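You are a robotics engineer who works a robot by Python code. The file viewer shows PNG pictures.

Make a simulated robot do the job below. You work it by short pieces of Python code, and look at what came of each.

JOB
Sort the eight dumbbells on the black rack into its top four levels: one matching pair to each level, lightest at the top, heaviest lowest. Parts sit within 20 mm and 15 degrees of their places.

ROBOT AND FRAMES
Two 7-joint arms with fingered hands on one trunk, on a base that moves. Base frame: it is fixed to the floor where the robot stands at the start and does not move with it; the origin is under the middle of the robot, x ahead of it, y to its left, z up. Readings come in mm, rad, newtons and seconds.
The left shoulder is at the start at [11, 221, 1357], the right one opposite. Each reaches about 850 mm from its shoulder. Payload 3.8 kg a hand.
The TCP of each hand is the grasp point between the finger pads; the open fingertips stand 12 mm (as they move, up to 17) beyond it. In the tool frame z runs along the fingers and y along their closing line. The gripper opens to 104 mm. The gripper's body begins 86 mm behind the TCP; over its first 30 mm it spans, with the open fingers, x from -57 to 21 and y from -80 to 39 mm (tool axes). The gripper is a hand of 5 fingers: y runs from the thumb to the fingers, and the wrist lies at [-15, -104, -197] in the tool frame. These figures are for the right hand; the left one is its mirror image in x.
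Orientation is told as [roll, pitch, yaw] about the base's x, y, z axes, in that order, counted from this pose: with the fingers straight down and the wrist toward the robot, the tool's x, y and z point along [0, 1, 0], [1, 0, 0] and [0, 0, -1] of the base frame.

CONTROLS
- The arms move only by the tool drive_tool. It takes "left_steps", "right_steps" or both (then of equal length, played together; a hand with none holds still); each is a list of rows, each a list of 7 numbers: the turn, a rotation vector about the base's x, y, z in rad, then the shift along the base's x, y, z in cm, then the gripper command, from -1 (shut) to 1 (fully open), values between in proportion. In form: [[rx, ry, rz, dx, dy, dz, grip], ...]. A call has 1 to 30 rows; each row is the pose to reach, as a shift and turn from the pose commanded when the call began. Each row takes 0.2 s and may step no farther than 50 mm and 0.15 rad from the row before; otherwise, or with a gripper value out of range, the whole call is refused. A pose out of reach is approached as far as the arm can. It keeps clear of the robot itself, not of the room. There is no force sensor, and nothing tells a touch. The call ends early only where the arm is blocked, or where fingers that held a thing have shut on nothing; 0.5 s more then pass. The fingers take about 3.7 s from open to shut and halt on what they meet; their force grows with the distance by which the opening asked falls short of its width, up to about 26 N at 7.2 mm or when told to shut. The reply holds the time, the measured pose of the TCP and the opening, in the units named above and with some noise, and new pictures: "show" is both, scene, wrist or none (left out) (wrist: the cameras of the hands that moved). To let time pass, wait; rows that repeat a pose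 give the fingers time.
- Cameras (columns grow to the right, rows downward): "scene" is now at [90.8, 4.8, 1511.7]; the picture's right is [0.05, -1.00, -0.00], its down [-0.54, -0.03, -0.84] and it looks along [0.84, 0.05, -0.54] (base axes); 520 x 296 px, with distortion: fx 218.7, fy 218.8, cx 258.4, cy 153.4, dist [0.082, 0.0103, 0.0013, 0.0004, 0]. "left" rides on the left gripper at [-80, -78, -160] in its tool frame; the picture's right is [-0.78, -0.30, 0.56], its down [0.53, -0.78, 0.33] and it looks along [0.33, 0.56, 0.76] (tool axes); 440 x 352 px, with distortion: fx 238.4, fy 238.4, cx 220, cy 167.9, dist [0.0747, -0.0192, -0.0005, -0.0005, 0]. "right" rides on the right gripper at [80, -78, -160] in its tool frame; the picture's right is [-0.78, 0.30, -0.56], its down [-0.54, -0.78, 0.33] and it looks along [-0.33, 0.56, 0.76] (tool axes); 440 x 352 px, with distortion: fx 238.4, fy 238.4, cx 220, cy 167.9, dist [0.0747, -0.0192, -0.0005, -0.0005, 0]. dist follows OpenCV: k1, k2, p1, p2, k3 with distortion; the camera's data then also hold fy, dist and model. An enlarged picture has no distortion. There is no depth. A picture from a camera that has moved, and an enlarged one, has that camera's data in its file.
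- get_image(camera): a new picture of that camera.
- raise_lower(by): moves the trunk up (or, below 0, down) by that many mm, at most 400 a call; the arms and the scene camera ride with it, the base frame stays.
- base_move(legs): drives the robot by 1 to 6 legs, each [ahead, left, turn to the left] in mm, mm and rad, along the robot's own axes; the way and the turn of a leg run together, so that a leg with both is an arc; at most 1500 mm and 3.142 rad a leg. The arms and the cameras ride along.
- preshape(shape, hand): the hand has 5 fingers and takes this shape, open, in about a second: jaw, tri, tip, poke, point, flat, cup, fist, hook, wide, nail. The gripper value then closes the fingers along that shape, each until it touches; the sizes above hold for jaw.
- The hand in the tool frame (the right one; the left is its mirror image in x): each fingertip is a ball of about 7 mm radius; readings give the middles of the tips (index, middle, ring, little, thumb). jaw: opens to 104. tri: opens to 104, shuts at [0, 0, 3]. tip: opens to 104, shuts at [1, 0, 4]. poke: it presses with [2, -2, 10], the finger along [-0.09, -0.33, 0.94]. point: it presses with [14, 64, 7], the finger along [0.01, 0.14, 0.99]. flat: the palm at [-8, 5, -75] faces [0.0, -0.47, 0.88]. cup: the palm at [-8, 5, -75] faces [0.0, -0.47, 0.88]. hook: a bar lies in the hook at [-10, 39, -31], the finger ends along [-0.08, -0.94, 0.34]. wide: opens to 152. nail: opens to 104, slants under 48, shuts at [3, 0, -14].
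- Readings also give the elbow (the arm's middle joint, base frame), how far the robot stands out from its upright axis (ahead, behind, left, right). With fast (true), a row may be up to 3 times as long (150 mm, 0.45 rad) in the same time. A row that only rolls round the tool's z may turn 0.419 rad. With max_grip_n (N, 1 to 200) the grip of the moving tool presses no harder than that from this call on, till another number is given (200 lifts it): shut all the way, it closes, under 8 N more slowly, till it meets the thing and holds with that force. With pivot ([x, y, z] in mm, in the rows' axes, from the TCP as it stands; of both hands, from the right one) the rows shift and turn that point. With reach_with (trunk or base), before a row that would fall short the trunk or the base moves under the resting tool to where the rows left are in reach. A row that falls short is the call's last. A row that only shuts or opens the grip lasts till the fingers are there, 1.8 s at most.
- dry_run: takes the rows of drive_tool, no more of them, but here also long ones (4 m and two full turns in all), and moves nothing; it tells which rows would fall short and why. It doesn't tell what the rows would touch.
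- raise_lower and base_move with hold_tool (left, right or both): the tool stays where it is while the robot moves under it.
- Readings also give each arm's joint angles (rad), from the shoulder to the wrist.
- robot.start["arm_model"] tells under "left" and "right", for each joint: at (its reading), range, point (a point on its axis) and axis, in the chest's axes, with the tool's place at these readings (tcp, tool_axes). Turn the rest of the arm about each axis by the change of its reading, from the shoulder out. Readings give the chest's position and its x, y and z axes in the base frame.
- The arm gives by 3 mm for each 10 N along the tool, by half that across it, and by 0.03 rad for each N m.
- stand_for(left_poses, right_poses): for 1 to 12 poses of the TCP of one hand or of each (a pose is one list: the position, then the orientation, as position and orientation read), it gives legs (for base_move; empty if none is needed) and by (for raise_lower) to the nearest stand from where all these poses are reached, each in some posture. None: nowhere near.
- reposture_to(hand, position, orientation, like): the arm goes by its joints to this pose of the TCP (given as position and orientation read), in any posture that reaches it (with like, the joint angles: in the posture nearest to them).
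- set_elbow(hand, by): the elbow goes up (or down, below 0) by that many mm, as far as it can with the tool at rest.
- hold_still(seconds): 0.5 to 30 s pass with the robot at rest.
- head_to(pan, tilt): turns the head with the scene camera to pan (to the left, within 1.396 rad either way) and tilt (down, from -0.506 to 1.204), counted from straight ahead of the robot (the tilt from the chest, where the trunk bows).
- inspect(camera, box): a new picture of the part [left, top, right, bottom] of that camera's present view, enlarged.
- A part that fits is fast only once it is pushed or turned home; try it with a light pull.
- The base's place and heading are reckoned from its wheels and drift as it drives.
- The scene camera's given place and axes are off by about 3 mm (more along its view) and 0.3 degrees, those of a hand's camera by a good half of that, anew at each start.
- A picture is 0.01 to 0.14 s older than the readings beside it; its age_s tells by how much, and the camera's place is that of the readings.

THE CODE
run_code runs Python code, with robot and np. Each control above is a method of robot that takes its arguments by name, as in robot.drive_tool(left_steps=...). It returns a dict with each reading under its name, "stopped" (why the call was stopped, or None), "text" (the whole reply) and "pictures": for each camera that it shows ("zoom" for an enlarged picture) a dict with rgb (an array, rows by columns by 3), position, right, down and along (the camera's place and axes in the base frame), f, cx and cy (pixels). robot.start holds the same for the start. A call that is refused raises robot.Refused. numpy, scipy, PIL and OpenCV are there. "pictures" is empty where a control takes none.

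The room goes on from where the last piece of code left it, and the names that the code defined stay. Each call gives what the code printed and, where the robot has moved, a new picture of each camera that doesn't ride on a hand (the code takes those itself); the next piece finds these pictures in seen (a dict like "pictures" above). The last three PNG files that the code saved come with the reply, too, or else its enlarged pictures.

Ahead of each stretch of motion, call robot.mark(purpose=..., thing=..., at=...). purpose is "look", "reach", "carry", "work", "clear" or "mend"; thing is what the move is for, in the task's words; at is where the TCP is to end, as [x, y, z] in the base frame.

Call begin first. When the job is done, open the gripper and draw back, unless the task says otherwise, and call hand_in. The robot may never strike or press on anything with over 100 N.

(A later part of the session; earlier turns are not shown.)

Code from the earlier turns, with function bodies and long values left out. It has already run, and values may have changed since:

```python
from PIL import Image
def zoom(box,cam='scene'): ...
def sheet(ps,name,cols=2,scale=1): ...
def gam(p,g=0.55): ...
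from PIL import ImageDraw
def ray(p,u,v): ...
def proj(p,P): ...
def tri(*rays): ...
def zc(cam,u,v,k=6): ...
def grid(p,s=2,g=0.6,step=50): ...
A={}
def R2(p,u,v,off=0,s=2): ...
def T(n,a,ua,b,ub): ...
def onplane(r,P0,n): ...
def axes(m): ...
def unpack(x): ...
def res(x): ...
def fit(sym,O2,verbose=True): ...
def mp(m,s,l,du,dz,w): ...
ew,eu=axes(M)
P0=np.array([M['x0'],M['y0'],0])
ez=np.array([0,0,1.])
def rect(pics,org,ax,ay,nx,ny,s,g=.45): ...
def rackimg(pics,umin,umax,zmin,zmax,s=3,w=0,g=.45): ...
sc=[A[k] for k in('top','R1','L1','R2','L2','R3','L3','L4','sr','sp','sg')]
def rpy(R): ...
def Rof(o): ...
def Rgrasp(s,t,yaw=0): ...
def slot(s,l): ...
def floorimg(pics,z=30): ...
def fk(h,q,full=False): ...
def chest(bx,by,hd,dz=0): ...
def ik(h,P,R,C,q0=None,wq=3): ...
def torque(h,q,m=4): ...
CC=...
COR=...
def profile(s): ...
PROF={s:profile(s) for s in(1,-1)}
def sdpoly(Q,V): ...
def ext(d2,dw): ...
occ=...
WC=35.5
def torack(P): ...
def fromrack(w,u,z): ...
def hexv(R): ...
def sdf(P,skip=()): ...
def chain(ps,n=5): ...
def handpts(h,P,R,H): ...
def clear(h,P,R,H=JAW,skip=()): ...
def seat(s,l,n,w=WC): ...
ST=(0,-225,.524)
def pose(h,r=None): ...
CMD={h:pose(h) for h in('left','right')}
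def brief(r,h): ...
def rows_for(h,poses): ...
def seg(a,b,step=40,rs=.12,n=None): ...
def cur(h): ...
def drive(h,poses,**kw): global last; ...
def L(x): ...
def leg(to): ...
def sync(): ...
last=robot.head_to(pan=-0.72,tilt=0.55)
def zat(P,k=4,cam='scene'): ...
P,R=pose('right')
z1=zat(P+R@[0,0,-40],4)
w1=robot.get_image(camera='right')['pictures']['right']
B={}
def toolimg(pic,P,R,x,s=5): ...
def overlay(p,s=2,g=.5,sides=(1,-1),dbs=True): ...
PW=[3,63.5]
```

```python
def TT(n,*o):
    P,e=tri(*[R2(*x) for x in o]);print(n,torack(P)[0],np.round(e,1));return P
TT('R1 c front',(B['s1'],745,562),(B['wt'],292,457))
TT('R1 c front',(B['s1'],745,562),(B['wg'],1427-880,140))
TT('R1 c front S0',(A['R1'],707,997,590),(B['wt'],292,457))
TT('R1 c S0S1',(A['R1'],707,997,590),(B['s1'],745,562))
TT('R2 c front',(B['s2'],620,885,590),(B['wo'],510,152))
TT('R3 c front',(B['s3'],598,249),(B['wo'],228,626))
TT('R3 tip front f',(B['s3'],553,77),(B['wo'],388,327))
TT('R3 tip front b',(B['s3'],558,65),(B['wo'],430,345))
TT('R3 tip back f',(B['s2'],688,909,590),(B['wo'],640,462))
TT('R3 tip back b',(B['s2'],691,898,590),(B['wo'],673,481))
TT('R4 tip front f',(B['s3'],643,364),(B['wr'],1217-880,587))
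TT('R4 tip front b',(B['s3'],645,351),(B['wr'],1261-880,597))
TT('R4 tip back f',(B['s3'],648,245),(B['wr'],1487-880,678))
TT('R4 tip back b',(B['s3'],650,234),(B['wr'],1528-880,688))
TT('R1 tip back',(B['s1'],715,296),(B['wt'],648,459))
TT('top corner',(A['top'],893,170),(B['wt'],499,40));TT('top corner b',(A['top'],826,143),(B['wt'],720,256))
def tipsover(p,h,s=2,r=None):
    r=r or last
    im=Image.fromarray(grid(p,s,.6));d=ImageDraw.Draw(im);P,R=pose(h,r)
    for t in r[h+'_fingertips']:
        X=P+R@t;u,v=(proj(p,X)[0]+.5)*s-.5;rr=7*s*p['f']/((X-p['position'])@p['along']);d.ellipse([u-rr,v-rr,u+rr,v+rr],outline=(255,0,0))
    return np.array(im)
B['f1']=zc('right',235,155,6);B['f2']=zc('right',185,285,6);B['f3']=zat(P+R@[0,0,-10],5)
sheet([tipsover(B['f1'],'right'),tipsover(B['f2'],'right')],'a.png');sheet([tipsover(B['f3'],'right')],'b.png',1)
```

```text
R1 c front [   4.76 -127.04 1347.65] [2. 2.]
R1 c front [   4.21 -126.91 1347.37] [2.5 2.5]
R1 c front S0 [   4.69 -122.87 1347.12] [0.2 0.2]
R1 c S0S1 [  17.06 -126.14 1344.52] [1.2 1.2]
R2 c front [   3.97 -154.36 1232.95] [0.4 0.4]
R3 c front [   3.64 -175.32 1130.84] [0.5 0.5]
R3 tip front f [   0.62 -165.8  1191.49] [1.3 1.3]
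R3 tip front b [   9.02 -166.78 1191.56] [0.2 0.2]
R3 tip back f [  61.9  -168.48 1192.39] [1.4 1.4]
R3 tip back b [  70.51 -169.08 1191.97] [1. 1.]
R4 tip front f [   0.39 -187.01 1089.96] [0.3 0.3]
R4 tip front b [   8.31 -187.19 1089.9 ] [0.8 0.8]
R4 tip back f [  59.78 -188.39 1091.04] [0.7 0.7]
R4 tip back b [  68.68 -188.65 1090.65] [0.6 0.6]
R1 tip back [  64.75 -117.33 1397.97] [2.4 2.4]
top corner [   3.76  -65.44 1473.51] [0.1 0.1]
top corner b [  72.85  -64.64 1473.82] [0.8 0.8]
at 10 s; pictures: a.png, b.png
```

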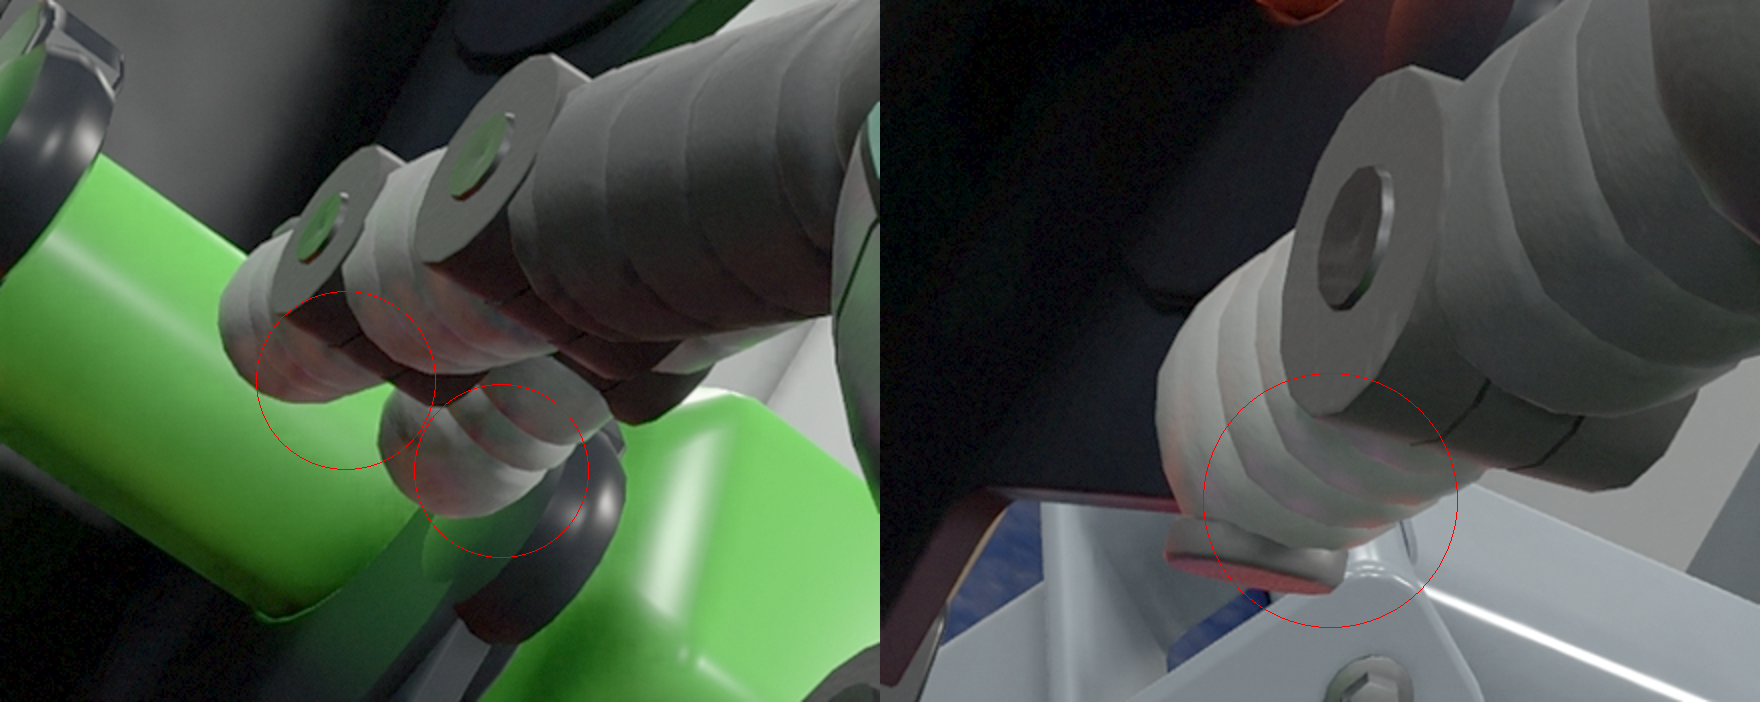

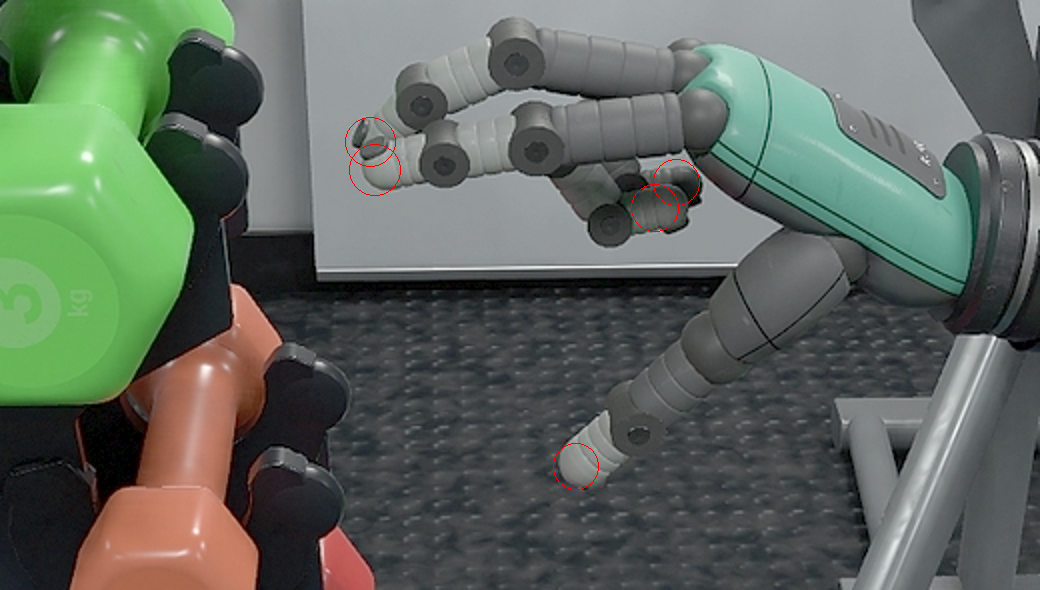

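```python
r=robot.get_image(camera='right');p=r['pictures']['right'];print(r.keys())
P,R=pose('right');print(R.T@(p['position']-P),R.T@p['right'],R.T@p['down'],R.T@p['along'])
COFF={'right':(3.3,3.3),'left':(0,0),'scene':(-2.2,0.3)}
def fixc(p,cam):
    q=dict(p);a,b=COFF[cam];q['position']=p['position']+a*p['right']+b*p['down'];return q
Bc={k:fixc(v,'right' if k[0]=='w' or k in('f1','f2') else 'scene') for k,v in B.items()}
def allT(B):
    TT('R1 c front',(B['s1'],745,562),(B['wt'],292,457))
    TT('R2 c front',(B['s2'],620,885,590),(B['wo'],510,152))
    TT('R3 c front',(B['s3'],598,249),(B['wo'],228,626))
    TT('R3 tip front f',(B['s3'],553,77),(B['wo'],388,327))
    TT('R3 tip front b',(B['s3'],558,65),(B['wo'],430,345))
    TT('R3 tip back f',(B['s2'],688,909,590),(B['wo'],640,462))
    TT('R3 tip back b',(B['s2'],691,898,590),(B['wo'],673,481))
    TT('R4 tip front f',(B['s3'],643,364),(B['wr'],1217-880,587))
    TT('R4 tip front b',(B['s3'],645,351),(B['wr'],1261-880,597))
    TT('R4 tip back f',(B['s3'],648,245),(B['wr'],1487-880,678))
    TT('R4 tip back b',(B['s3'],650,234),(B['wr'],1528-880,688))
    TT('R1 tip back',(B['s1'],715,296),(B['wt'],648,459))
allT(Bc)
sheet([tipsover(Bc['f1'],'right'),tipsover(Bc['f2'],'right')],'a.png')
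sheet([rackimg([Bc['s3'],Bc['s2'],Bc['s1']],-220,-20,1040,1440,w=4),rackimg(sc,-220,-20,1040,1440,w=4)],'b.png')
```

```text
dict_keys(['stopped', 'text', 'taken', 'pictures'])
[  81.09  -76.24 -158.8 ] [-0.78  0.3  -0.56] [-0.54 -0.78  0.33] [-0.33  0.56  0.76]
R1 c front [   9.33 -124.68 1347.03] [0.9 0.9]
R2 c front [   8.67 -151.82 1231.17] [0.5 0.5]
R3 c front [   8.6  -172.72 1127.57] [0. 0.]
R3 tip front f [   5.38 -163.22 1189.15] [0.6 0.6]
R3 tip front b [  13.91 -164.22 1189.21] [0.5 0.5]
R3 tip back f [  67.61 -166.   1189.97] [0.6 0.6]
R3 tip back b [  76.34 -166.61 1189.53] [0.2 0.2]
R4 tip front f [   5.42 -184.51 1086.04] [0.1 0.1]
R4 tip front b [  13.48 -184.69 1085.95] [1.1 1.1]
R4 tip back f [  65.85 -185.89 1086.97] [0.3 0.3]
R4 tip back b [  74.9  -186.16 1086.57] [1.1 1.1]
R1 tip back [  69.97 -115.05 1397.72] [1.2 1.2]
at 10 s; pictures: a.png, b.png
```

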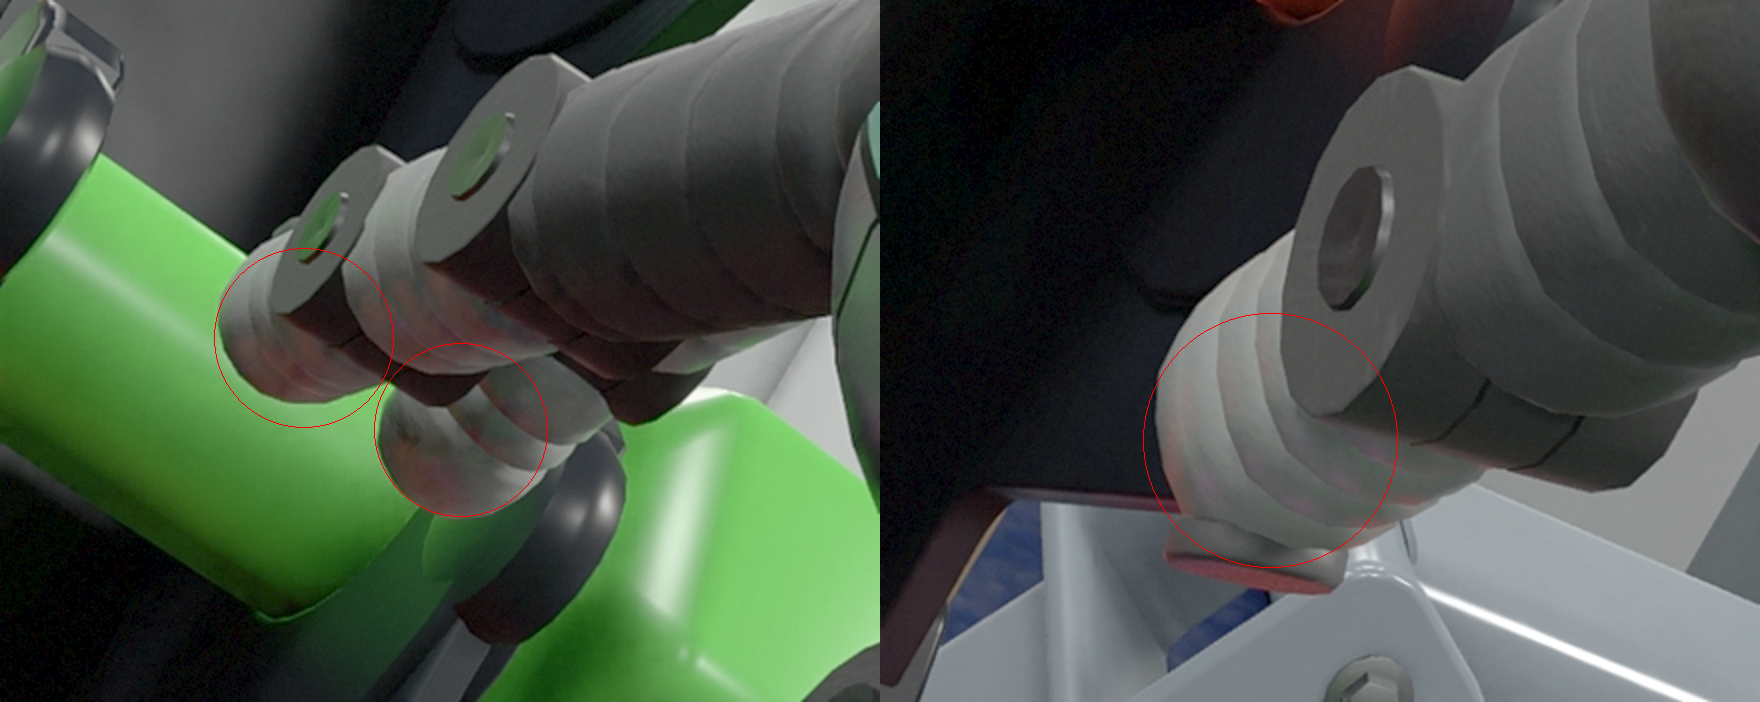

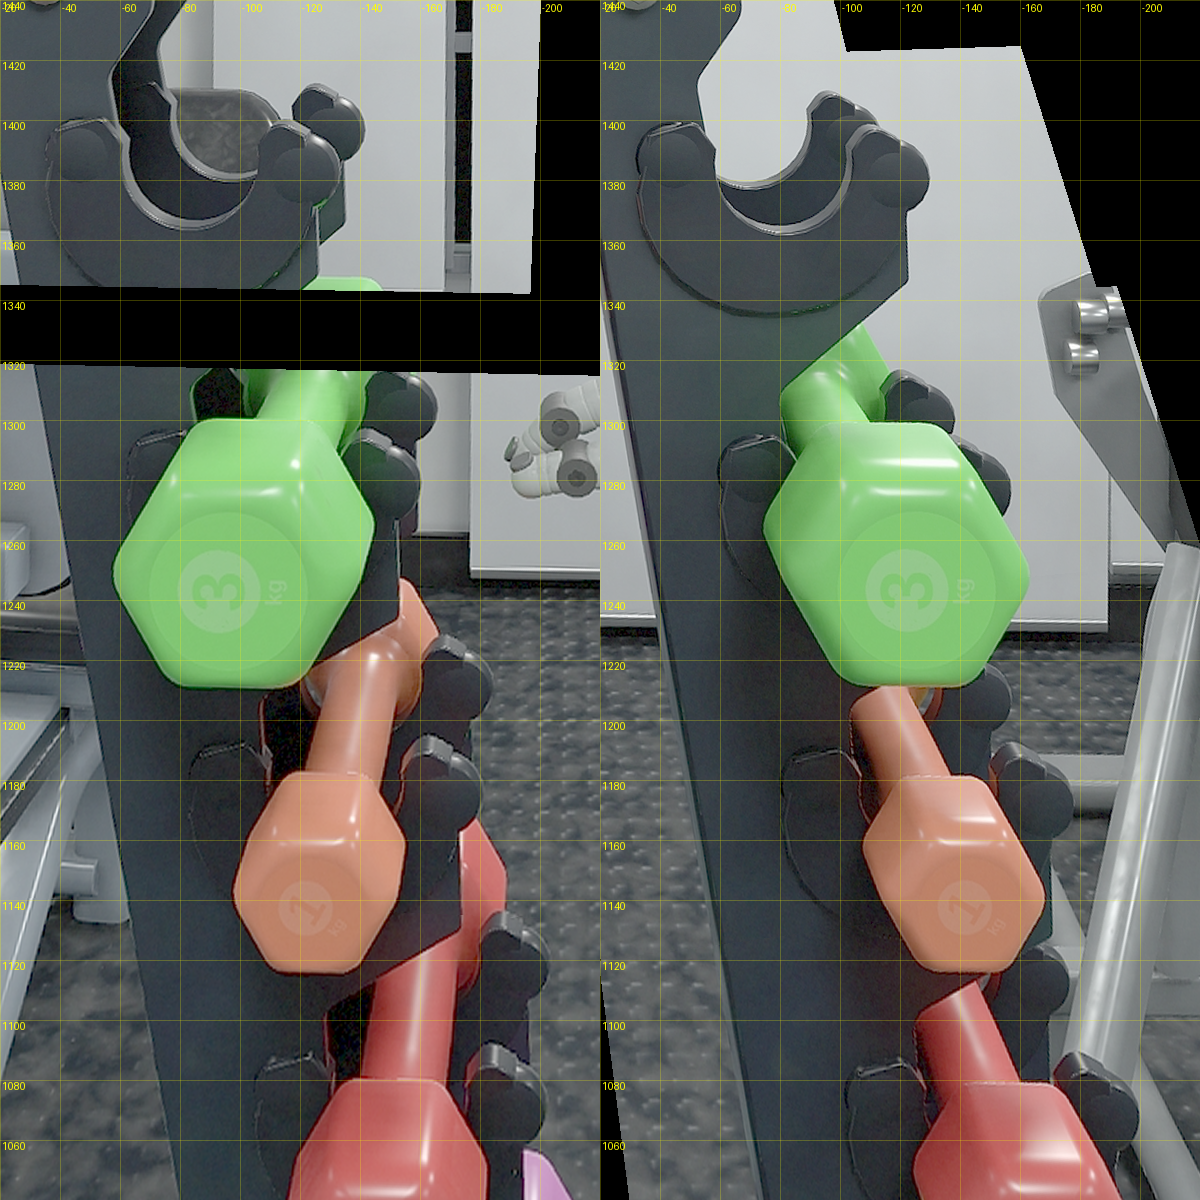

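```python
def yawof(p,a,b):
    n=np.cross(R2(p,*a)[1],R2(p,*b)[1]);d=np.cross(n,ez);d*=np.sign(d[0]);return np.arctan2(d[1],d[0])
print([round(yawof(*x),3) for x in[(B['s1'],(706,388),(742,328)),(B['s1'],(745,562),(776,498)),(B['s2'],(637,140),(654,55)),(B['s2'],(736,477),(742,363)),(B['s3'],(703,400),(703,278)),(A['R1'],(752,191),(686,121)),(A['sr'],(694,235),(644,88))]])
P0_start=P0.copy();P0=P0_start+ew*4.5-eu*4.0
CC[-1,1]=(80,1385.5);CC[-1,2]=(107.5,1281);CC[-1,3]=(128.5,1176.5);CC[-1,4]=(149.5,1073)
COR[-1,2]=(148,1232);COR[-1,3]=(169,1128)
PROF={s:profile(s) for s in(1,-1)};PW=[.7,62]
sheet([overlay(Bc['wo'],sides=(-1,)),overlay(Bc['wg'],sides=(-1,))],'a.png')
def sideimg(pic,s,u,z0,z1,sc_=4,w0=-90,w1=160,g=.55):
    im=Image.fromarray(rect([pic] if isinstance(pic,dict) else pic,fromrack(w0,s*u,z1),ew,-ez,int((w1-w0)*sc_),int((z1-z0)*sc_),sc_,g));d=ImageDraw.Draw(im,'RGBA')
    for w in range(w0,w1+1,10): d.line([((w-w0)*sc_,0),((w-w0)*sc_,im.height)],fill=(255,255,0,50));d.text(((w-w0)*sc_+2,2),str(w),fill=(255,255,0))
    for z in range(z0,z1+1,10): d.line([(0,(z1-z)*sc_),(im.width,(z1-z)*sc_)],fill=(255,255,0,50));d.text((2,(z1-z)*sc_),str(z),fill=(255,255,0))
    return np.array(im)
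w1c=fixc(w1,'right')
sheet([sideimg([w1c,Bc['wg']],-1,107.5,1220,1330),sideimg([w1c,Bc['wo']],-1,128.5,1110,1220),sideimg([w1c,Bc['wr']],-1,149.5,1010,1120)],'b.png',1)
```

```text
[np.float64(-0.15), np.float64(-0.171), np.float64(-0.166), np.float64(-0.151), np.float64(-0.155), np.float64(-0.149), np.float64(-0.146)]
at 10 s; pictures: a.png, b.png
```

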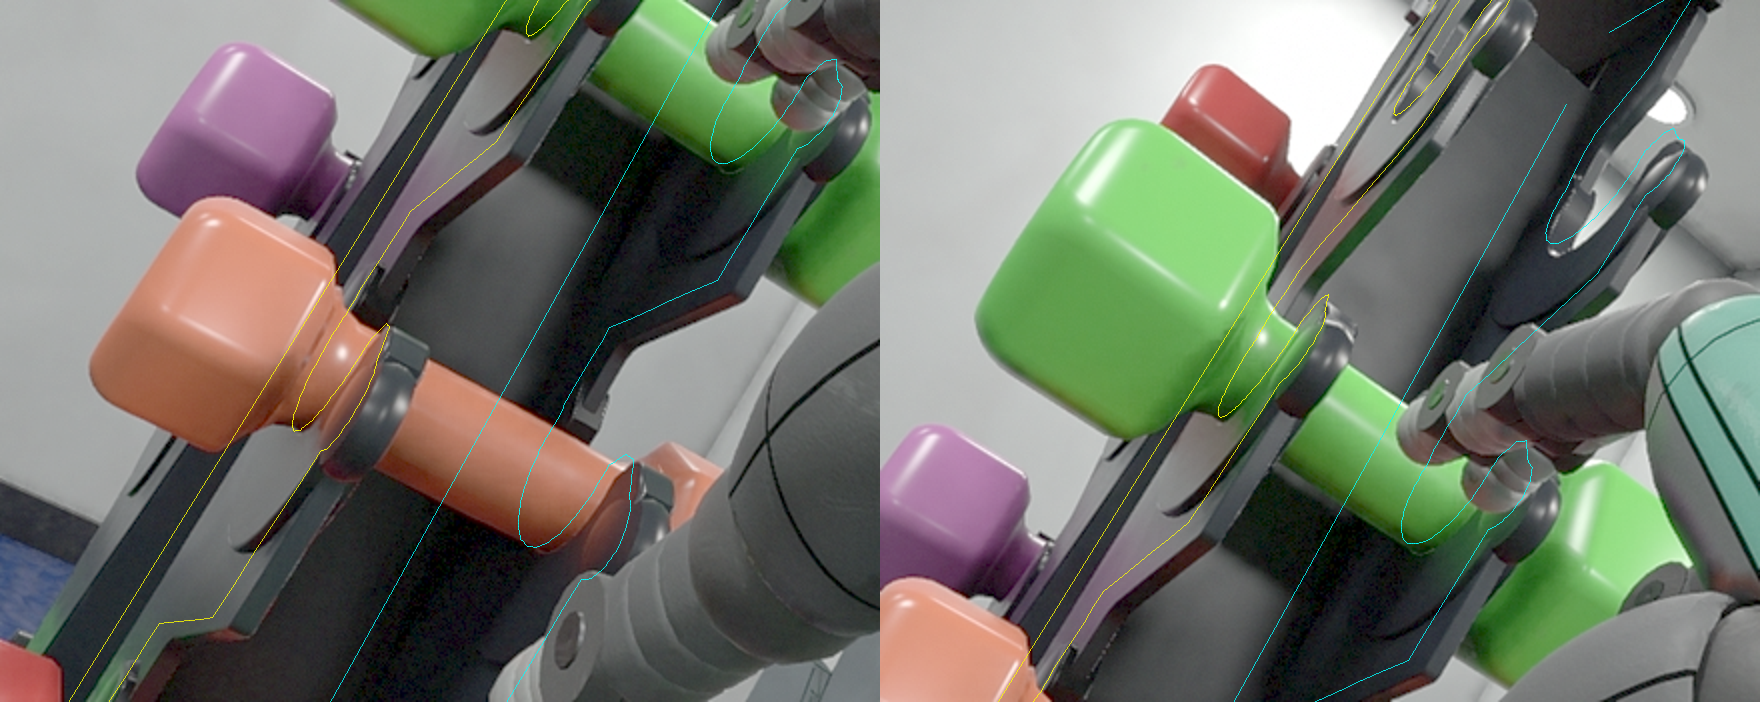

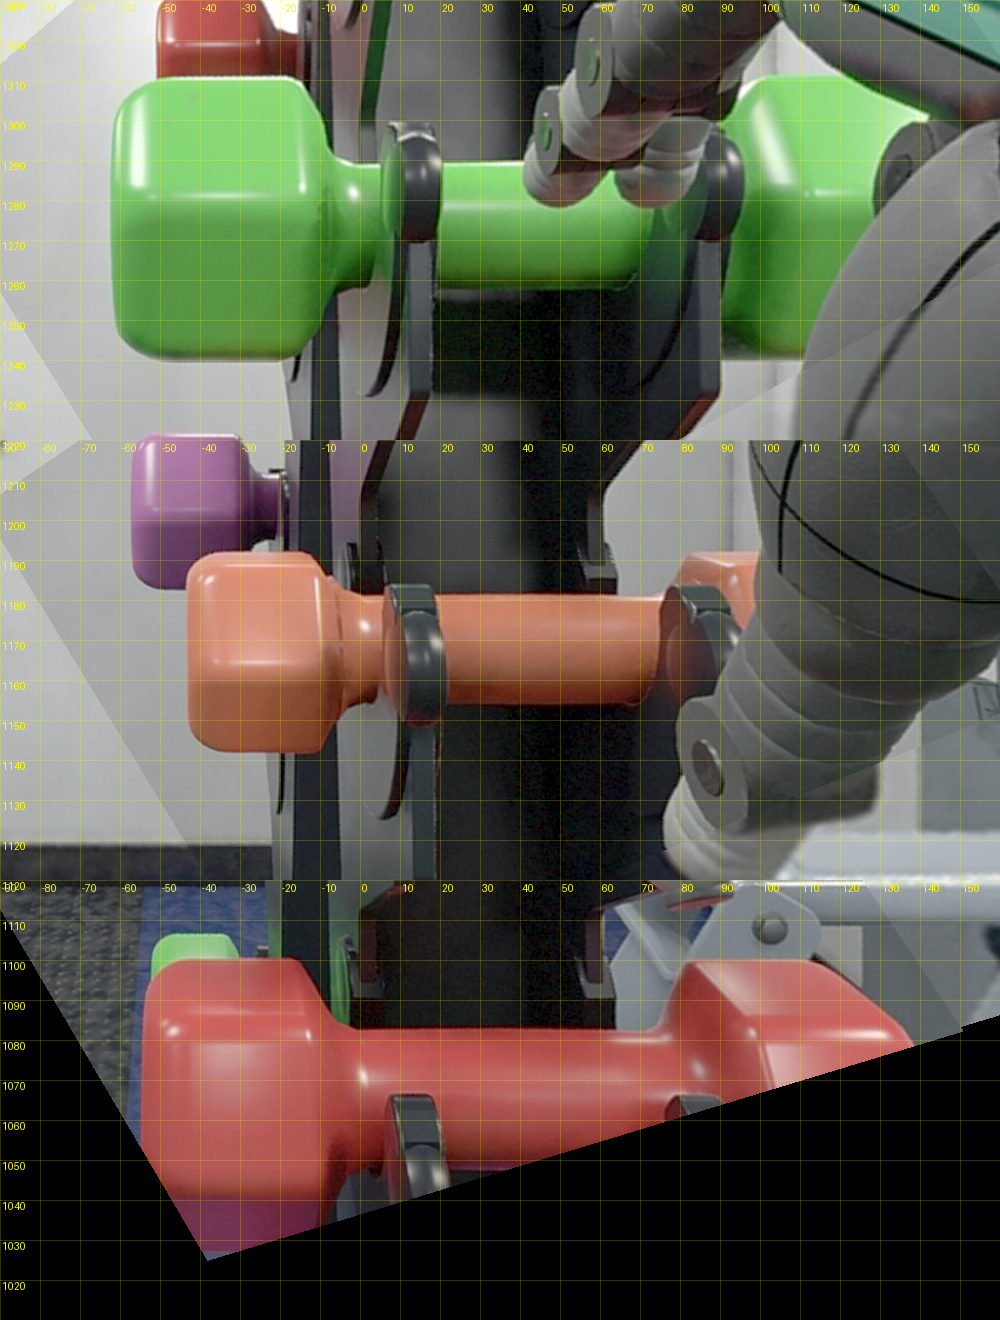

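```python
def setyaw(psi,piv):
    global ew,eu,P0
    X=fromrack(*piv);ew=np.array([np.cos(psi),np.sin(psi),0]);eu=np.array([-np.sin(psi),np.cos(psi),0]);P0=X-ew*piv[0]-eu*piv[1]-ez*piv[2]
setyaw(-0.15,(5,-128,0))
DB={'orange':dict(r=13.7,R=25,L=160,hl=35),'red':dict(r=14.7,R=32,L=180,hl=46),'green':dict(r=15.3,R=37,L=198,hl=54),'purple':dict(r=16.3,R=41,L=214,hl=60)}
def sdf(P,skip=()):
    Q=torack(P);d=np.full(len(Q),1e9)
    for s in(1,-1):
        q2=Q[:,1:]*[s,1];near=np.min([np.linalg.norm(q2-CC[s,l],axis=1)+100*(q2[:,1]>CC[s,l][1]+24) for l in range(1,7)],0)<60
        dw=np.abs(np.abs(Q[:,0]-WC)-30.7)-np.where(near,4.6,2.3)
        d=np.minimum(d,ext(sdpoly(q2,PROF[s]),dw))
    for (s,l),n in occ.items():
        if (s,l) in skip: continue
        b=DB[n];q=Q[:,1:]-[s*CC[s,l][0],CC[s,l][1]-22+b['r']];aw=np.abs(Q[:,0]-WC)
        d=np.minimum(d,ext(np.linalg.norm(q,axis=1)-b['r'],aw-b['L']/2))
        d=np.minimum(d,ext(sdpoly(q,hexv(b['R'])),np.abs(aw-b['L']/2+b['hl']/2)-b['hl']/2))
    return d
BODY=np.vstack([chain([[x,22,-88,14],[x*.6-6,-45,-120,18]]) for x in(9,-17,-43)]+[chain([[-15,-60,-140,32],[-15,-104,-197,45]]),chain([[80,-78,-160,24],[0,-85,-175,14]])])
def hand(op,shape='tri'):
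    y=op/2+7;a=(59-y)/37
    def mix(p,q): return np.array(p)+a*(np.array(q)-np.array(p))
    f=[chain([[14,30,-80,10],mix([10.5,45,-37,8],[10.5,36,-36,8]),mix([8.5,54,-13,7],[8.5,29,-11,7]),[7,y,4,6.7]],6),
       chain([[-7,33,-82,10],mix([-8,64,-41,8],[-8,50,-35,8]),mix([-8.5,66,-12,7],[-8.5,36,-8,7]),[-9,y,4,6.7]],6),
       chain([[4,-35,-95,16],mix([3,-38,-72,16],[3,-33,-72,16]),mix([2,-44,-52,11],[2,-33,-52,11]),mix([1,-55,-18,8.5],[1,-29,-18,8.5]),[0,-y,2.5,7.2]],6)]
    if shape=='tri':
        f+=[chain([[-28,29,-83,10],[-27,23,-35,8],[-25.5,-2,-39.5,7],[-24.4,-6.6,-55,6.5]],6),chain([[-48,22,-87,9],[-43,19,-48,7],[-39,0,-49,6.5],[-36.7,-8,-63,6]],6)]
    else:
        f+=[chain([[-28,29,-83,10],mix([-28,50,-40,8],[-28,40,-38,8]),mix([-28,57,-16,7],[-28,31,-13,7]),[-28,y,0,6.5]],6),chain([[-48,22,-87,9],mix([-45,40,-54,7],[-45,27,-50,7]),mix([-43,57,-19,6],[-42.5,22,-13,6])],6)]
    return np.vstack([BODY]+f)
for shape in('tri','jaw'):
  H=hand(40,shape)
  for zc_ in(0,-4,-8):
    for xo in(-2,-5,-8):
        out=[]
        for t in(10,20,30,35,40,45,50):
            R=Rgrasp(-1,np.radians(t));Pp=seat(-1,3,'orange')-R@[xo,0,zc_];c,w=clear('right',Pp,R,H,[(-1,3)]);out.append('%5.1f%s'%(c,w.astype(int).tolist()))
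        print(shape,zc_,xo,*out)
```

```text
tri 0 -2  -5.9[-26, 13, -37]  -5.4[-26, 8, -38]  -4.7[-26, 3, -39]  -4.2[-26, -2, -40]  -3.0[-26, -2, -40]  -1.8[-28, 27, -64]  -6.2[-28, 27, -64]
tri 0 -5  -5.5[-39, 0, -49]  -2.5[-39, 0, -49]  -1.8[-26, 3, -39]  -1.3[-26, -2, -40]  -0.6[-26, -2, -40]  -0.3[-28, 27, -64]  -3.3[-28, 27, -64]
tri 0 -8  -5.5[-39, 0, -49]  -2.5[-39, 0, -49]   1.2[-26, 3, -39]   1.7[-26, -2, -40]   0.0[12, 34, -54]  -1.3[13, 33, -62]  -4.3[13, 31, -71]
tri -4 -2  -5.9[-26, 13, -37]  -5.4[-26, 8, -38]  -4.9[-26, 3, -39]  -4.4[-26, -2, -40]  -4.3[-26, -2, -40]  -3.6[-28, 27, -64]  -6.4[-28, 27, -64]
tri -4 -5  -7.8[-39, 0, -49]  -5.3[-39, 0, -49]  -1.9[-26, 3, -39]  -1.5[-26, 3, -39]  -1.3[-26, -2, -40]  -1.7[-28, 27, -64]  -3.4[-28, 27, -64]
tri -4 -8  -9.5[-39, 0, -49]  -5.3[-39, 0, -49]  -1.0[-39, 0, -49]   0.4[-39, 0, -49]  -0.3[13, 33, -62]  -1.4[13, 33, -62]  -4.8[13, 31, -71]
tri -8 -2  -5.9[-26, 13, -37]  -5.4[-26, 8, -38]  -4.9[-26, 3, -39]  -4.4[-26, -2, -40]  -4.4[-26, -2, -40]  -3.4[-25, -3, -43]  -6.7[-28, 28, -73]
tri -8 -5  -8.2[-39, -2, -52]  -7.8[-39, 0, -49]  -4.6[-39, 0, -49]  -3.4[-39, 0, -49]  -1.4[-26, -2, -40]  -1.3[-28, 27, -64]  -3.9[-28, 28, -73]
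tri -8 -8 -10.8[-39, 0, -49]  -8.1[-39, 0, -49]  -4.6[-39, 0, -49]  -3.4[-39, 0, -49]  -0.9[-39, 0, -49]  -1.9[13, 31, -71]  -4.8[13, 31, -71]
jaw 0 -2   7.4[-44, 28, -29]   3.7[-28, 41, -38]  -3.2[-28, 41, -38]  -5.4[-28, 41, -38]  -6.4[-28, 36, -56]  -8.7[-28, 36, -56]  -9.1[-28, 34, -65]
jaw 0 -5   6.4[-44, 28, -29]   4.6[-28, 41, -38]  -1.2[-28, 41, -38]  -2.5[-28, 41, -38]  -3.4[-28, 36, -56]  -5.7[-28, 36, -56]  -6.1[-28, 34, -65]
jaw 0 -8   5.9[-44, 28, -29]   6.2[-28, 41, -38]   1.4[-28, 41, -38]   0.4[-28, 39, -47]  -0.4[-28, 36, -56]  -2.7[-28, 36, -56]  -4.3[13, 31, -71]
jaw -4 -2   8.4[-44, 28, -29]   3.0[-28, 41, -38]  -3.2[-28, 41, -38]  -5.2[-28, 41, -38]  -6.3[-28, 36, -56]  -8.7[-28, 36, -56]  -9.1[-28, 34, -65]
jaw -4 -5   7.4[-44, 28, -29]   4.0[-28, 41, -38]  -1.2[-28, 41, -38]  -2.4[-28, 41, -38]  -3.4[-28, 36, -56]  -5.7[-28, 36, -56]  -6.2[-28, 31, -74]
jaw -4 -8   6.5[-44, 28, -36]   5.6[-28, 41, -38]   1.4[-28, 41, -38]   0.5[-28, 41, -38]  -0.4[-28, 36, -56]  -2.7[-28, 36, -56]  -4.8[13, 31, -71]
jaw -8 -2   5.3[-28, 27, 0]   1.0[-28, 27, 0]  -3.2[-28, 41, -38]  -5.0[-28, 41, -38]  -6.3[-28, 27, 0]  -6.8[-28, 34, -65]  -9.5[-28, 31, -74]
jaw -8 -5   5.7[-28, 27, 0]   1.6[-28, 27, 0]  -1.7[-28, 27, 0]  -2.8[-28, 27, 0]  -3.4[-28, 27, 0]  -3.8[-28, 34, -65]  -6.5[-28, 31, -74]
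jaw -8 -8   5.9[2, -34, -45]   3.2[-28, 27, 0]   0.6[-28, 27, 0]  -0.1[-28, 27, 0]  -0.6[13, 33, -62]  -1.9[13, 31, -71]  -4.8[13, 31, -71]
at 10 s; pictures: none, as the robot has not moved
```

```python
def gpose(s,X,t,yaw,xo,zc_,yo=0):
    R=Rgrasp(s,np.radians(t),np.radians(yaw));return X-R@[-s*xo,yo,zc_],R
Pp,R=gpose(-1,seat(-1,3,'orange'),30,15,0,0);print(torack(Pp+R@[-15,-104,-197]))
H=hand(38,'tri')
for zc_ in(-2,-6):
  for yaw in(10,15,20,25,-10,-15,-20,-25):
    for xo in(0,-3):
        out=[]
        for t in(15,20,25,30,35,40):
            c,w=clear('right',*gpose(-1,seat(-1,3,'orange'),t,yaw,xo,zc_),H,[(-1,3)]);out.append('%5.1f%s'%(c,w.astype(int).tolist()))
        print(zc_,yaw,xo,*out)
```

```text
[[  -1.   -348.66 1175.22]]
-2 10 0  -0.9[-26, 13, -37]  -0.6[-26, 8, -38]  -0.0[-26, 8, -38]   0.3[-26, 3, -39]   1.0[-26, -2, -40]  -2.5[13, 33, -62]
-2 10 -3  -1.2[-39, 0, -49]   0.7[-39, 0, -49]   2.6[-26, 8, -38]   3.0[-26, 3, -39]  -0.1[12, 34, -54]  -4.7[13, 33, -62]
-2 15 0   1.6[-39, 0, -49]   3.2[-26, 8, -38]   3.6[-26, 8, -38]   3.1[12, 34, -54]  -0.6[12, 34, -54]  -5.5[13, 33, -62]
-2 15 -3   1.6[-39, 0, -49]   2.5[2, -33, -38]   2.9[2, -33, -38]   2.2[11, 36, -45]  -1.3[12, 34, -54]  -5.4[13, 33, -62]
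-2 20 0   1.3[2, -34, -45]   2.3[2, -34, -45]   2.8[2, -33, -38]   2.1[11, 36, -45]  -1.2[12, 34, -54]  -5.1[13, 33, -62]
-2 20 -3  -1.6[2, -34, -45]  -0.6[2, -33, -38]  -0.2[2, -33, -38]   0.2[2, -33, -38]  -1.4[11, 36, -45]  -4.5[12, 34, -54]
-2 25 0  -2.4[2, -34, -45]  -1.1[2, -34, -45]  -0.3[2, -33, -38]   0.1[2, -33, -38]  -1.3[11, 36, -45]  -4.2[12, 34, -54]
-2 25 -3  -5.2[2, -34, -45]  -3.7[2, -34, -45]  -3.3[2, -33, -38]  -2.8[2, -33, -38]  -3.0[2, -34, -45]  -5.1[-7, 40, -63]
-2 -10 0 -10.8[-26, 8, -38] -10.7[-26, 3, -39] -10.7[-26, -2, -40] -10.7[-26, -2, -40]  -9.9[-26, -2, -40]  -7.1[-26, -2, -40]
-2 -10 -3 -10.2[-26, 8, -38] -10.2[-25, -5, -49]  -9.9[-25, -4, -46]  -9.8[-25, -3, -43]  -9.6[-26, -2, -40]  -7.1[-26, -2, -40]
-2 -15 0  -8.2[-26, 8, -38]  -8.1[-26, 3, -39]  -8.1[-26, 3, -39]  -8.0[-26, -2, -40]  -8.0[-26, -2, -40]  -7.3[-25, -3, -43]
-2 -15 -3 -11.0[-26, 3, -39] -11.0[-26, 3, -39] -10.9[-26, -2, -40] -10.9[-26, -2, -40] -10.2[-25, -3, -43]  -8.0[-25, -3, -43]
-2 -20 0  -5.9[-26, 8, -38]  -5.7[-26, 3, -39]  -5.7[-26, 3, -39]  -5.5[-26, -2, -40]  -6.6[-7, 40, -63] -11.1[-7, 40, -63]
-2 -20 -3  -8.6[-26, 3, -39]  -8.6[-26, 3, -39]  -8.3[-26, -2, -40]  -8.3[-26, -2, -40]  -8.3[-26, -2, -40]  -8.3[-7, 40, -63]
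-2 -25 0  -3.4[-26, 3, -39]  -3.3[-26, -2, -40]  -5.1[-8, 48, -45]  -7.4[-8, 44, -54]  -9.3[-8, 44, -54] -11.8[-7, 40, -63]
-2 -25 -3  -6.4[-26, 3, -39]  -6.1[-26, -2, -40]  -6.1[-26, -2, -40]  -6.2[-8, 44, -54]  -7.8[-7, 40, -63] -12.8[-7, 40, -63]
-6 10 0  -4.3[-39, 0, -49]  -2.4[-39, 0, -49]  -1.2[-26, 8, -38]  -0.8[-26, 3, -39]  -0.2[-26, -2, -40]  -1.9[13, 33, -62]
-6 10 -3  -4.7[-39, 0, -49]  -2.8[-39, 0, -49]   0.1[-39, 0, -49]   2.1[-26, 3, -39]  -0.3[13, 33, -62]  -4.0[13, 33, -62]
-6 15 0  -2.0[-39, 0, -49]  -0.2[-39, 0, -49]   2.0[-26, 8, -38]   2.5[-26, 3, -39]  -0.7[13, 33, -62]  -4.6[13, 33, -62]
-6 15 -3  -2.0[-39, 0, -49]  -0.4[-39, 0, -49]   2.2[-39, 0, -49]   2.6[11, 36, -45]  -0.8[12, 34, -54]  -4.7[13, 33, -62]
-6 20 0   0.9[2, -34, -45]   1.6[2, -34, -45]   2.3[2, -34, -45]   2.3[2, -34, -56]  -0.8[12, 34, -54]  -4.4[13, 33, -62]
-6 20 -3  -2.0[2, -34, -45]  -1.4[2, -34, -45]  -0.6[2, -34, -45]   0.1[2, -34, -45]  -1.2[2, -34, -56]  -4.2[13, 33, -62]
-6 25 0  -2.4[2, -34, -45]  -1.8[2, -34, -45]  -1.1[2, -34, -45]  -0.4[2, -34, -45]  -2.0[2, -34, -56]  -3.5[12, 34, -54]
-6 25 -3  -5.3[2, -34, -45]  -4.8[2, -34, -45]  -4.0[2, -34, -45]  -3.1[2, -34, -45]  -3.1[2, -34, -56]  -5.1[2, -34, -52]
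-6 -10 0 -11.4[-26, -2, -40] -11.4[-26, -2, -40] -11.4[-26, -2, -40] -10.9[-25, -3, -43] -10.5[-25, -3, -43]  -7.9[-25, -4, -46]
-6 -10 -3  -9.8[-25, -6, -52]  -9.8[-25, -6, -52]  -9.5[-25, -5, -49]  -9.3[-25, -4, -46]  -9.3[-25, -4, -46]  -7.9[-25, -3, -43]
-6 -15 0  -9.0[-26, -2, -40]  -9.0[-26, -2, -40]  -9.0[-26, -2, -40]  -8.3[-25, -3, -43]  -8.3[-25, -3, -43]  -7.6[-25, -4, -46]
-6 -15 -3 -11.3[-26, -2, -40] -11.2[-25, -3, -43] -11.2[-25, -3, -43] -11.2[-25, -3, -43] -10.5[-25, -4, -46]  -8.7[-25, -4, -46]
-6 -20 0  -6.9[-26, -2, -40]  -6.9[-26, -2, -40]  -6.5[-26, -2, -40]  -5.9[-25, -3, -43]  -7.2[-7, 40, -63]  -9.7[-7, 40, -63]
-6 -20 -3  -9.0[-26, -2, -40]  -8.7[-25, -3, -43]  -8.7[-25, -3, -43]  -8.7[-25, -3, -43]  -8.5[-25, -3, -43]  -7.8[-25, -4, -46]
-6 -25 0  -4.3[-26, -2, -40]  -3.9[-26, -2, -40]  -3.8[-25, -3, -43]  -7.0[-8, 44, -54]  -8.2[-7, 40, -63] -12.0[-7, 40, -63]
-6 -25 -3  -6.5[-25, -3, -43]  -6.5[-25, -3, -43]  -6.5[-25, -3, -43]  -6.5[-25, -3, -43]  -8.3[-7, 40, -63] -11.4[-7, 40, -63]
at 10 s; pictures: none, as the robot has not moved
```

```python
def dbpts(n):
    b=DB[n];pts=[[w,0,0,b['r']] for w in(-31,31)]
    for w in(-b['L']/2+10,-b['L']/2+b['hl']-8,b['L']/2-10,b['L']/2-b['hl']+8):
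        pts+=[[w,(b['R']-3)*np.cos(a),(b['R']-3)*np.sin(a),3] for a in np.arange(12)*np.pi/6]
    return np.array(pts)
def dbclear(n,X,skip):
    D=dbpts(n);d=sdf(X+D[:,:1]*ew+D[:,1:2]*eu+D[:,2:3]*ez,skip)-D[:,3];return round(float(d[:2].min()),1),round(float(d[2:].min()),1)
def rel(s,l,u,z,w=0): return fromrack(WC+w,s*(CC[s,l][0]+u),CC[s,l][1]+z)
def outpath(n,t0=25):
    return [(0,DB[n]['r']-22,t0),(0,2,t0-3),(0,13,t0-8),(6,23,t0-12),(16,31,t0-13),(32,37,t0-12),(55,41,t0-8),(85,45,t0)]
YAW,XO,ZC=15,-1,-3
for n,l in(('orange',3),('orange',1),('green',2),('green',3),('red',4),('red',2)):
    print(n,l)
    for u,z,t in outpath(n):
        X=rel(-1,l,u,z);print('  ',(u,round(z),t),dbclear(n,X,[(-1,l)]),clear('right',*gpose(-1,X,t,YAW,XO,ZC),hand(2*DB[n]['r']),[(-1,l)]))
Pq,Rq=gpose(-1,seat(-1,3,'orange'),25,YAW,XO,ZC)
dirn=-eu*np.cos(np.radians(25))+ez*np.sin(np.radians(25))
for d in(0,10,20,30,40,50,60,80): print(d,clear('right',Pq+dirn*d,Rq,hand(42),[(-1,3)]),clear('right',Pq+dirn*d,Rq,hand(70),[(-1,3)]),clear('right',Pq+dirn*d,Rq,hand(102),[(-1,3)]))
```

```text
orange 3
   (0, -8, 25) (-0.1, 14.7) (4.0, array([-26.,   8., -38.]))
   (0, 2, 22) (8.3, 14.7) (1.1, array([ 11.,  35., -45.]))
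   (0, 13, 17) (9.1, 14.8) (-0.1, array([ 11.,  35., -45.]))
   (6, 23, 13) (7.8, 14.8) (2.2, array([ 10.,  33., -26.]))
   (16, 31, 12) (5.8, 12.9) (6.0, array([  9.,  30., -16.]))
   (32, 37, 13) (8.6, 14.9) (12.4, array([-9., 21.,  4.]))
   (55, 41, 17) (22.9, 20.0) (24.1, array([ 7., 21.,  4.]))
   (85, 45, 25) (43.6, 38.5) (47.0, array([ 7., 21.,  4.]))
orange 1
   (0, -8, 25) (-0.1, 14.7) (4.0, array([-26.,   8., -38.]))
   (0, 2, 22) (8.3, 14.7) (2.8, array([  2., -32., -45.]))
   (0, 13, 17) (9.1, 14.9) (1.3, array([  2., -33., -52.]))
   (6, 23, 13) (8.9, 14.8) (2.9, array([  2., -32., -45.]))
   (16, 31, 12) (8.3, 14.7) (7.7, array([  1., -30., -32.]))
   (32, 37, 13) (10.8, 14.9) (14.6, array([  1., -28., -18.]))
   (55, 41, 17) (22.9, 20.0) (24.5, array([  0., -21.,   2.]))
   (85, 45, 25) (43.6, 38.5) (47.8, array([  0., -21.,   2.]))
green 2
   (0, -7, 25) (-0.1, 14.7) (4.5, array([-26.,   3., -39.]))
   (0, 2, 22) (6.7, 14.7) (3.0, array([  2., -32., -45.]))
   (0, 13, 17) (7.5, 14.7) (1.4, array([  2., -33., -52.]))
   (6, 23, 13) (7.3, 14.7) (2.9, array([  2., -32., -45.]))
   (16, 31, 12) (6.7, 14.7) (7.5, array([  1., -31., -32.]))
   (32, 37, 13) (9.2, 14.7) (14.4, array([  1., -29., -18.]))
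   (55, 41, 17) (21.3, 14.9) (24.1, array([  0., -22.,   2.]))
   (85, 45, 25) (42.0, 29.2) (47.8, array([  0., -22.,   2.]))
green 3
   (0, -7, 25) (-0.1, 14.7) (4.5, array([-26.,   3., -39.]))
   (0, 2, 22) (6.7, 14.7) (0.9, array([ 11.,  35., -45.]))
   (0, 13, 17) (7.5, 14.6) (-0.1, array([ 11.,  35., -45.]))
   (6, 23, 13) (6.2, 7.8) (2.2, array([ 10.,  33., -26.]))
   (16, 31, 12) (4.2, 1.1) (4.8, array([  9.,  32., -21.]))
   (32, 37, 13) (7.0, 8.3) (12.4, array([-9., 22.,  4.]))
   (55, 41, 17) (21.3, 14.9) (23.7, array([ 7., 22.,  4.]))
   (85, 45, 25) (42.0, 29.2) (46.3, array([ 7., 22.,  4.]))
red 4
   (0, -7, 25) (-0.1, 13.7) (4.3, array([-26.,   8., -38.]))
   (0, 2, 22) (7.3, 13.7) (0.6, array([ 11.,  35., -45.]))
   (0, 13, 17) (8.1, 13.7) (-0.1, array([ 11.,  35., -45.]))
   (6, 23, 13) (6.6, 13.7) (0.6, array([ 10.,  35., -31.]))
   (16, 31, 12) (4.5, 13.7) (4.9, array([  9.,  32., -21.]))
   (32, 37, 13) (7.2, 13.7) (12.4, array([-9., 22.,  4.]))
   (55, 41, 17) (21.9, 15.4) (23.9, array([ 7., 22.,  4.]))
   (85, 45, 25) (42.6, 32.4) (46.6, array([ 7., 22.,  4.]))
red 2
   (0, -7, 25) (-0.1, 13.7) (4.3, array([-26.,   8., -38.]))
   (0, 2, 22) (7.3, 13.7) (2.9, array([  2., -32., -45.]))
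   (0, 13, 17) (8.1, 13.7) (1.4, array([  2., -33., -52.]))
   (6, 23, 13) (7.9, 13.7) (2.9, array([  2., -32., -45.]))
   (16, 31, 12) (7.3, 13.7) (7.6, array([  1., -30., -32.]))
   (32, 37, 13) (9.8, 13.7) (14.5, array([  1., -29., -18.]))
   (55, 41, 17) (21.9, 15.4) (24.2, array([  0., -22.,   2.]))
   (85, 45, 25) (42.6, 32.4) (47.8, array([  0., -22.,   2.]))
0 (4.0, array([-26.,   8., -38.])) (3.3, array([ 11.,  39., -45.])) (0.7, array([ 11.,  42., -46.]))
10 (6.5, array([ 10.,  37., -36.])) (3.9, array([ 10.,  41., -37.])) (1.6, array([ 10.,  45., -37.]))
20 (7.6, array([ 10.,  37., -36.])) (5.2, array([ 10.,  41., -37.])) (2.8, array([ 10.,  46., -32.]))
30 (11.5, array([ 10.,  36., -26.])) (7.8, array([ 10.,  42., -27.])) (5.7, array([ 10.,  48., -27.]))
40 (15.3, array([  9.,  35., -21.])) (10.9, array([  9.,  42., -17.])) (8.6, array([  8.,  54., -10.]))
50 (19.2, array([  8.,  33., -11.])) (13.6, array([-9., 42.,  4.])) (9.9, array([-9., 58.,  4.]))
60 (23.5, array([-9., 31.,  1.])) (16.3, array([-9., 42.,  4.])) (10.9, array([-9., 58.,  4.]))
80 (34.2, array([ 7., 28.,  4.])) (28.6, array([ 7., 42.,  4.])) (23.7, array([ 7., 58.,  4.]))
at 10 s; pictures: none, as the robot has not moved
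```

```python
def gv(op): return op/52-1
YAW=14
Pq,Rq=gpose(-1,seat(-1,3,'orange'),25,YAW,XO,ZC)
ps=seg(cur('right'),(Pq+dirn*30,Rq,gv(46)),n=10)
drive('right',ps)
def pic(cam): return robot.get_image(camera=cam)['pictures'][cam]
def look(h,s,l):
    P,R=pose(h)
    a=zat(P+R@[0,0,-15],3,h);b=zat(P+R@[0,0,-25],6)
    sheet([tipsover(fixc(a,h),h)],'a.png',1);sheet([tipsover(fixc(b,'scene'),h)],'b.png',1);return a,b
a,b=look('right',-1,3)
P,R=pose('right');print(R.T@(a['position']-P))
sheet([toolimg(fixc(b,'scene'),P,R,17),toolimg(fixc(b,'scene'),P,R,-1)],'c.png')
```

```text
t 12.6 stopped None pos [657.8, -269.9, 1177.8] rack [  35.81 -153.11 1177.8 ] open 43.8 q [0.51, 1.307, -0.834, 1.393, 0.459, 0.873, 0.78]
  err [ 0.51 -0.36 -1.75] [-0.  1. -3.] tips [[7.7, 30.4, 3.0], [-9.3, 28.2, 2.6], [-25.0, -7.5, -56.3], [-35.9, -7.3, -63.1], [-0.6, -25.2, 2.6]]
[  81.72  -76.12 -160.48]
at 13 s; pictures: scene, a.png, b.png, c.png
```

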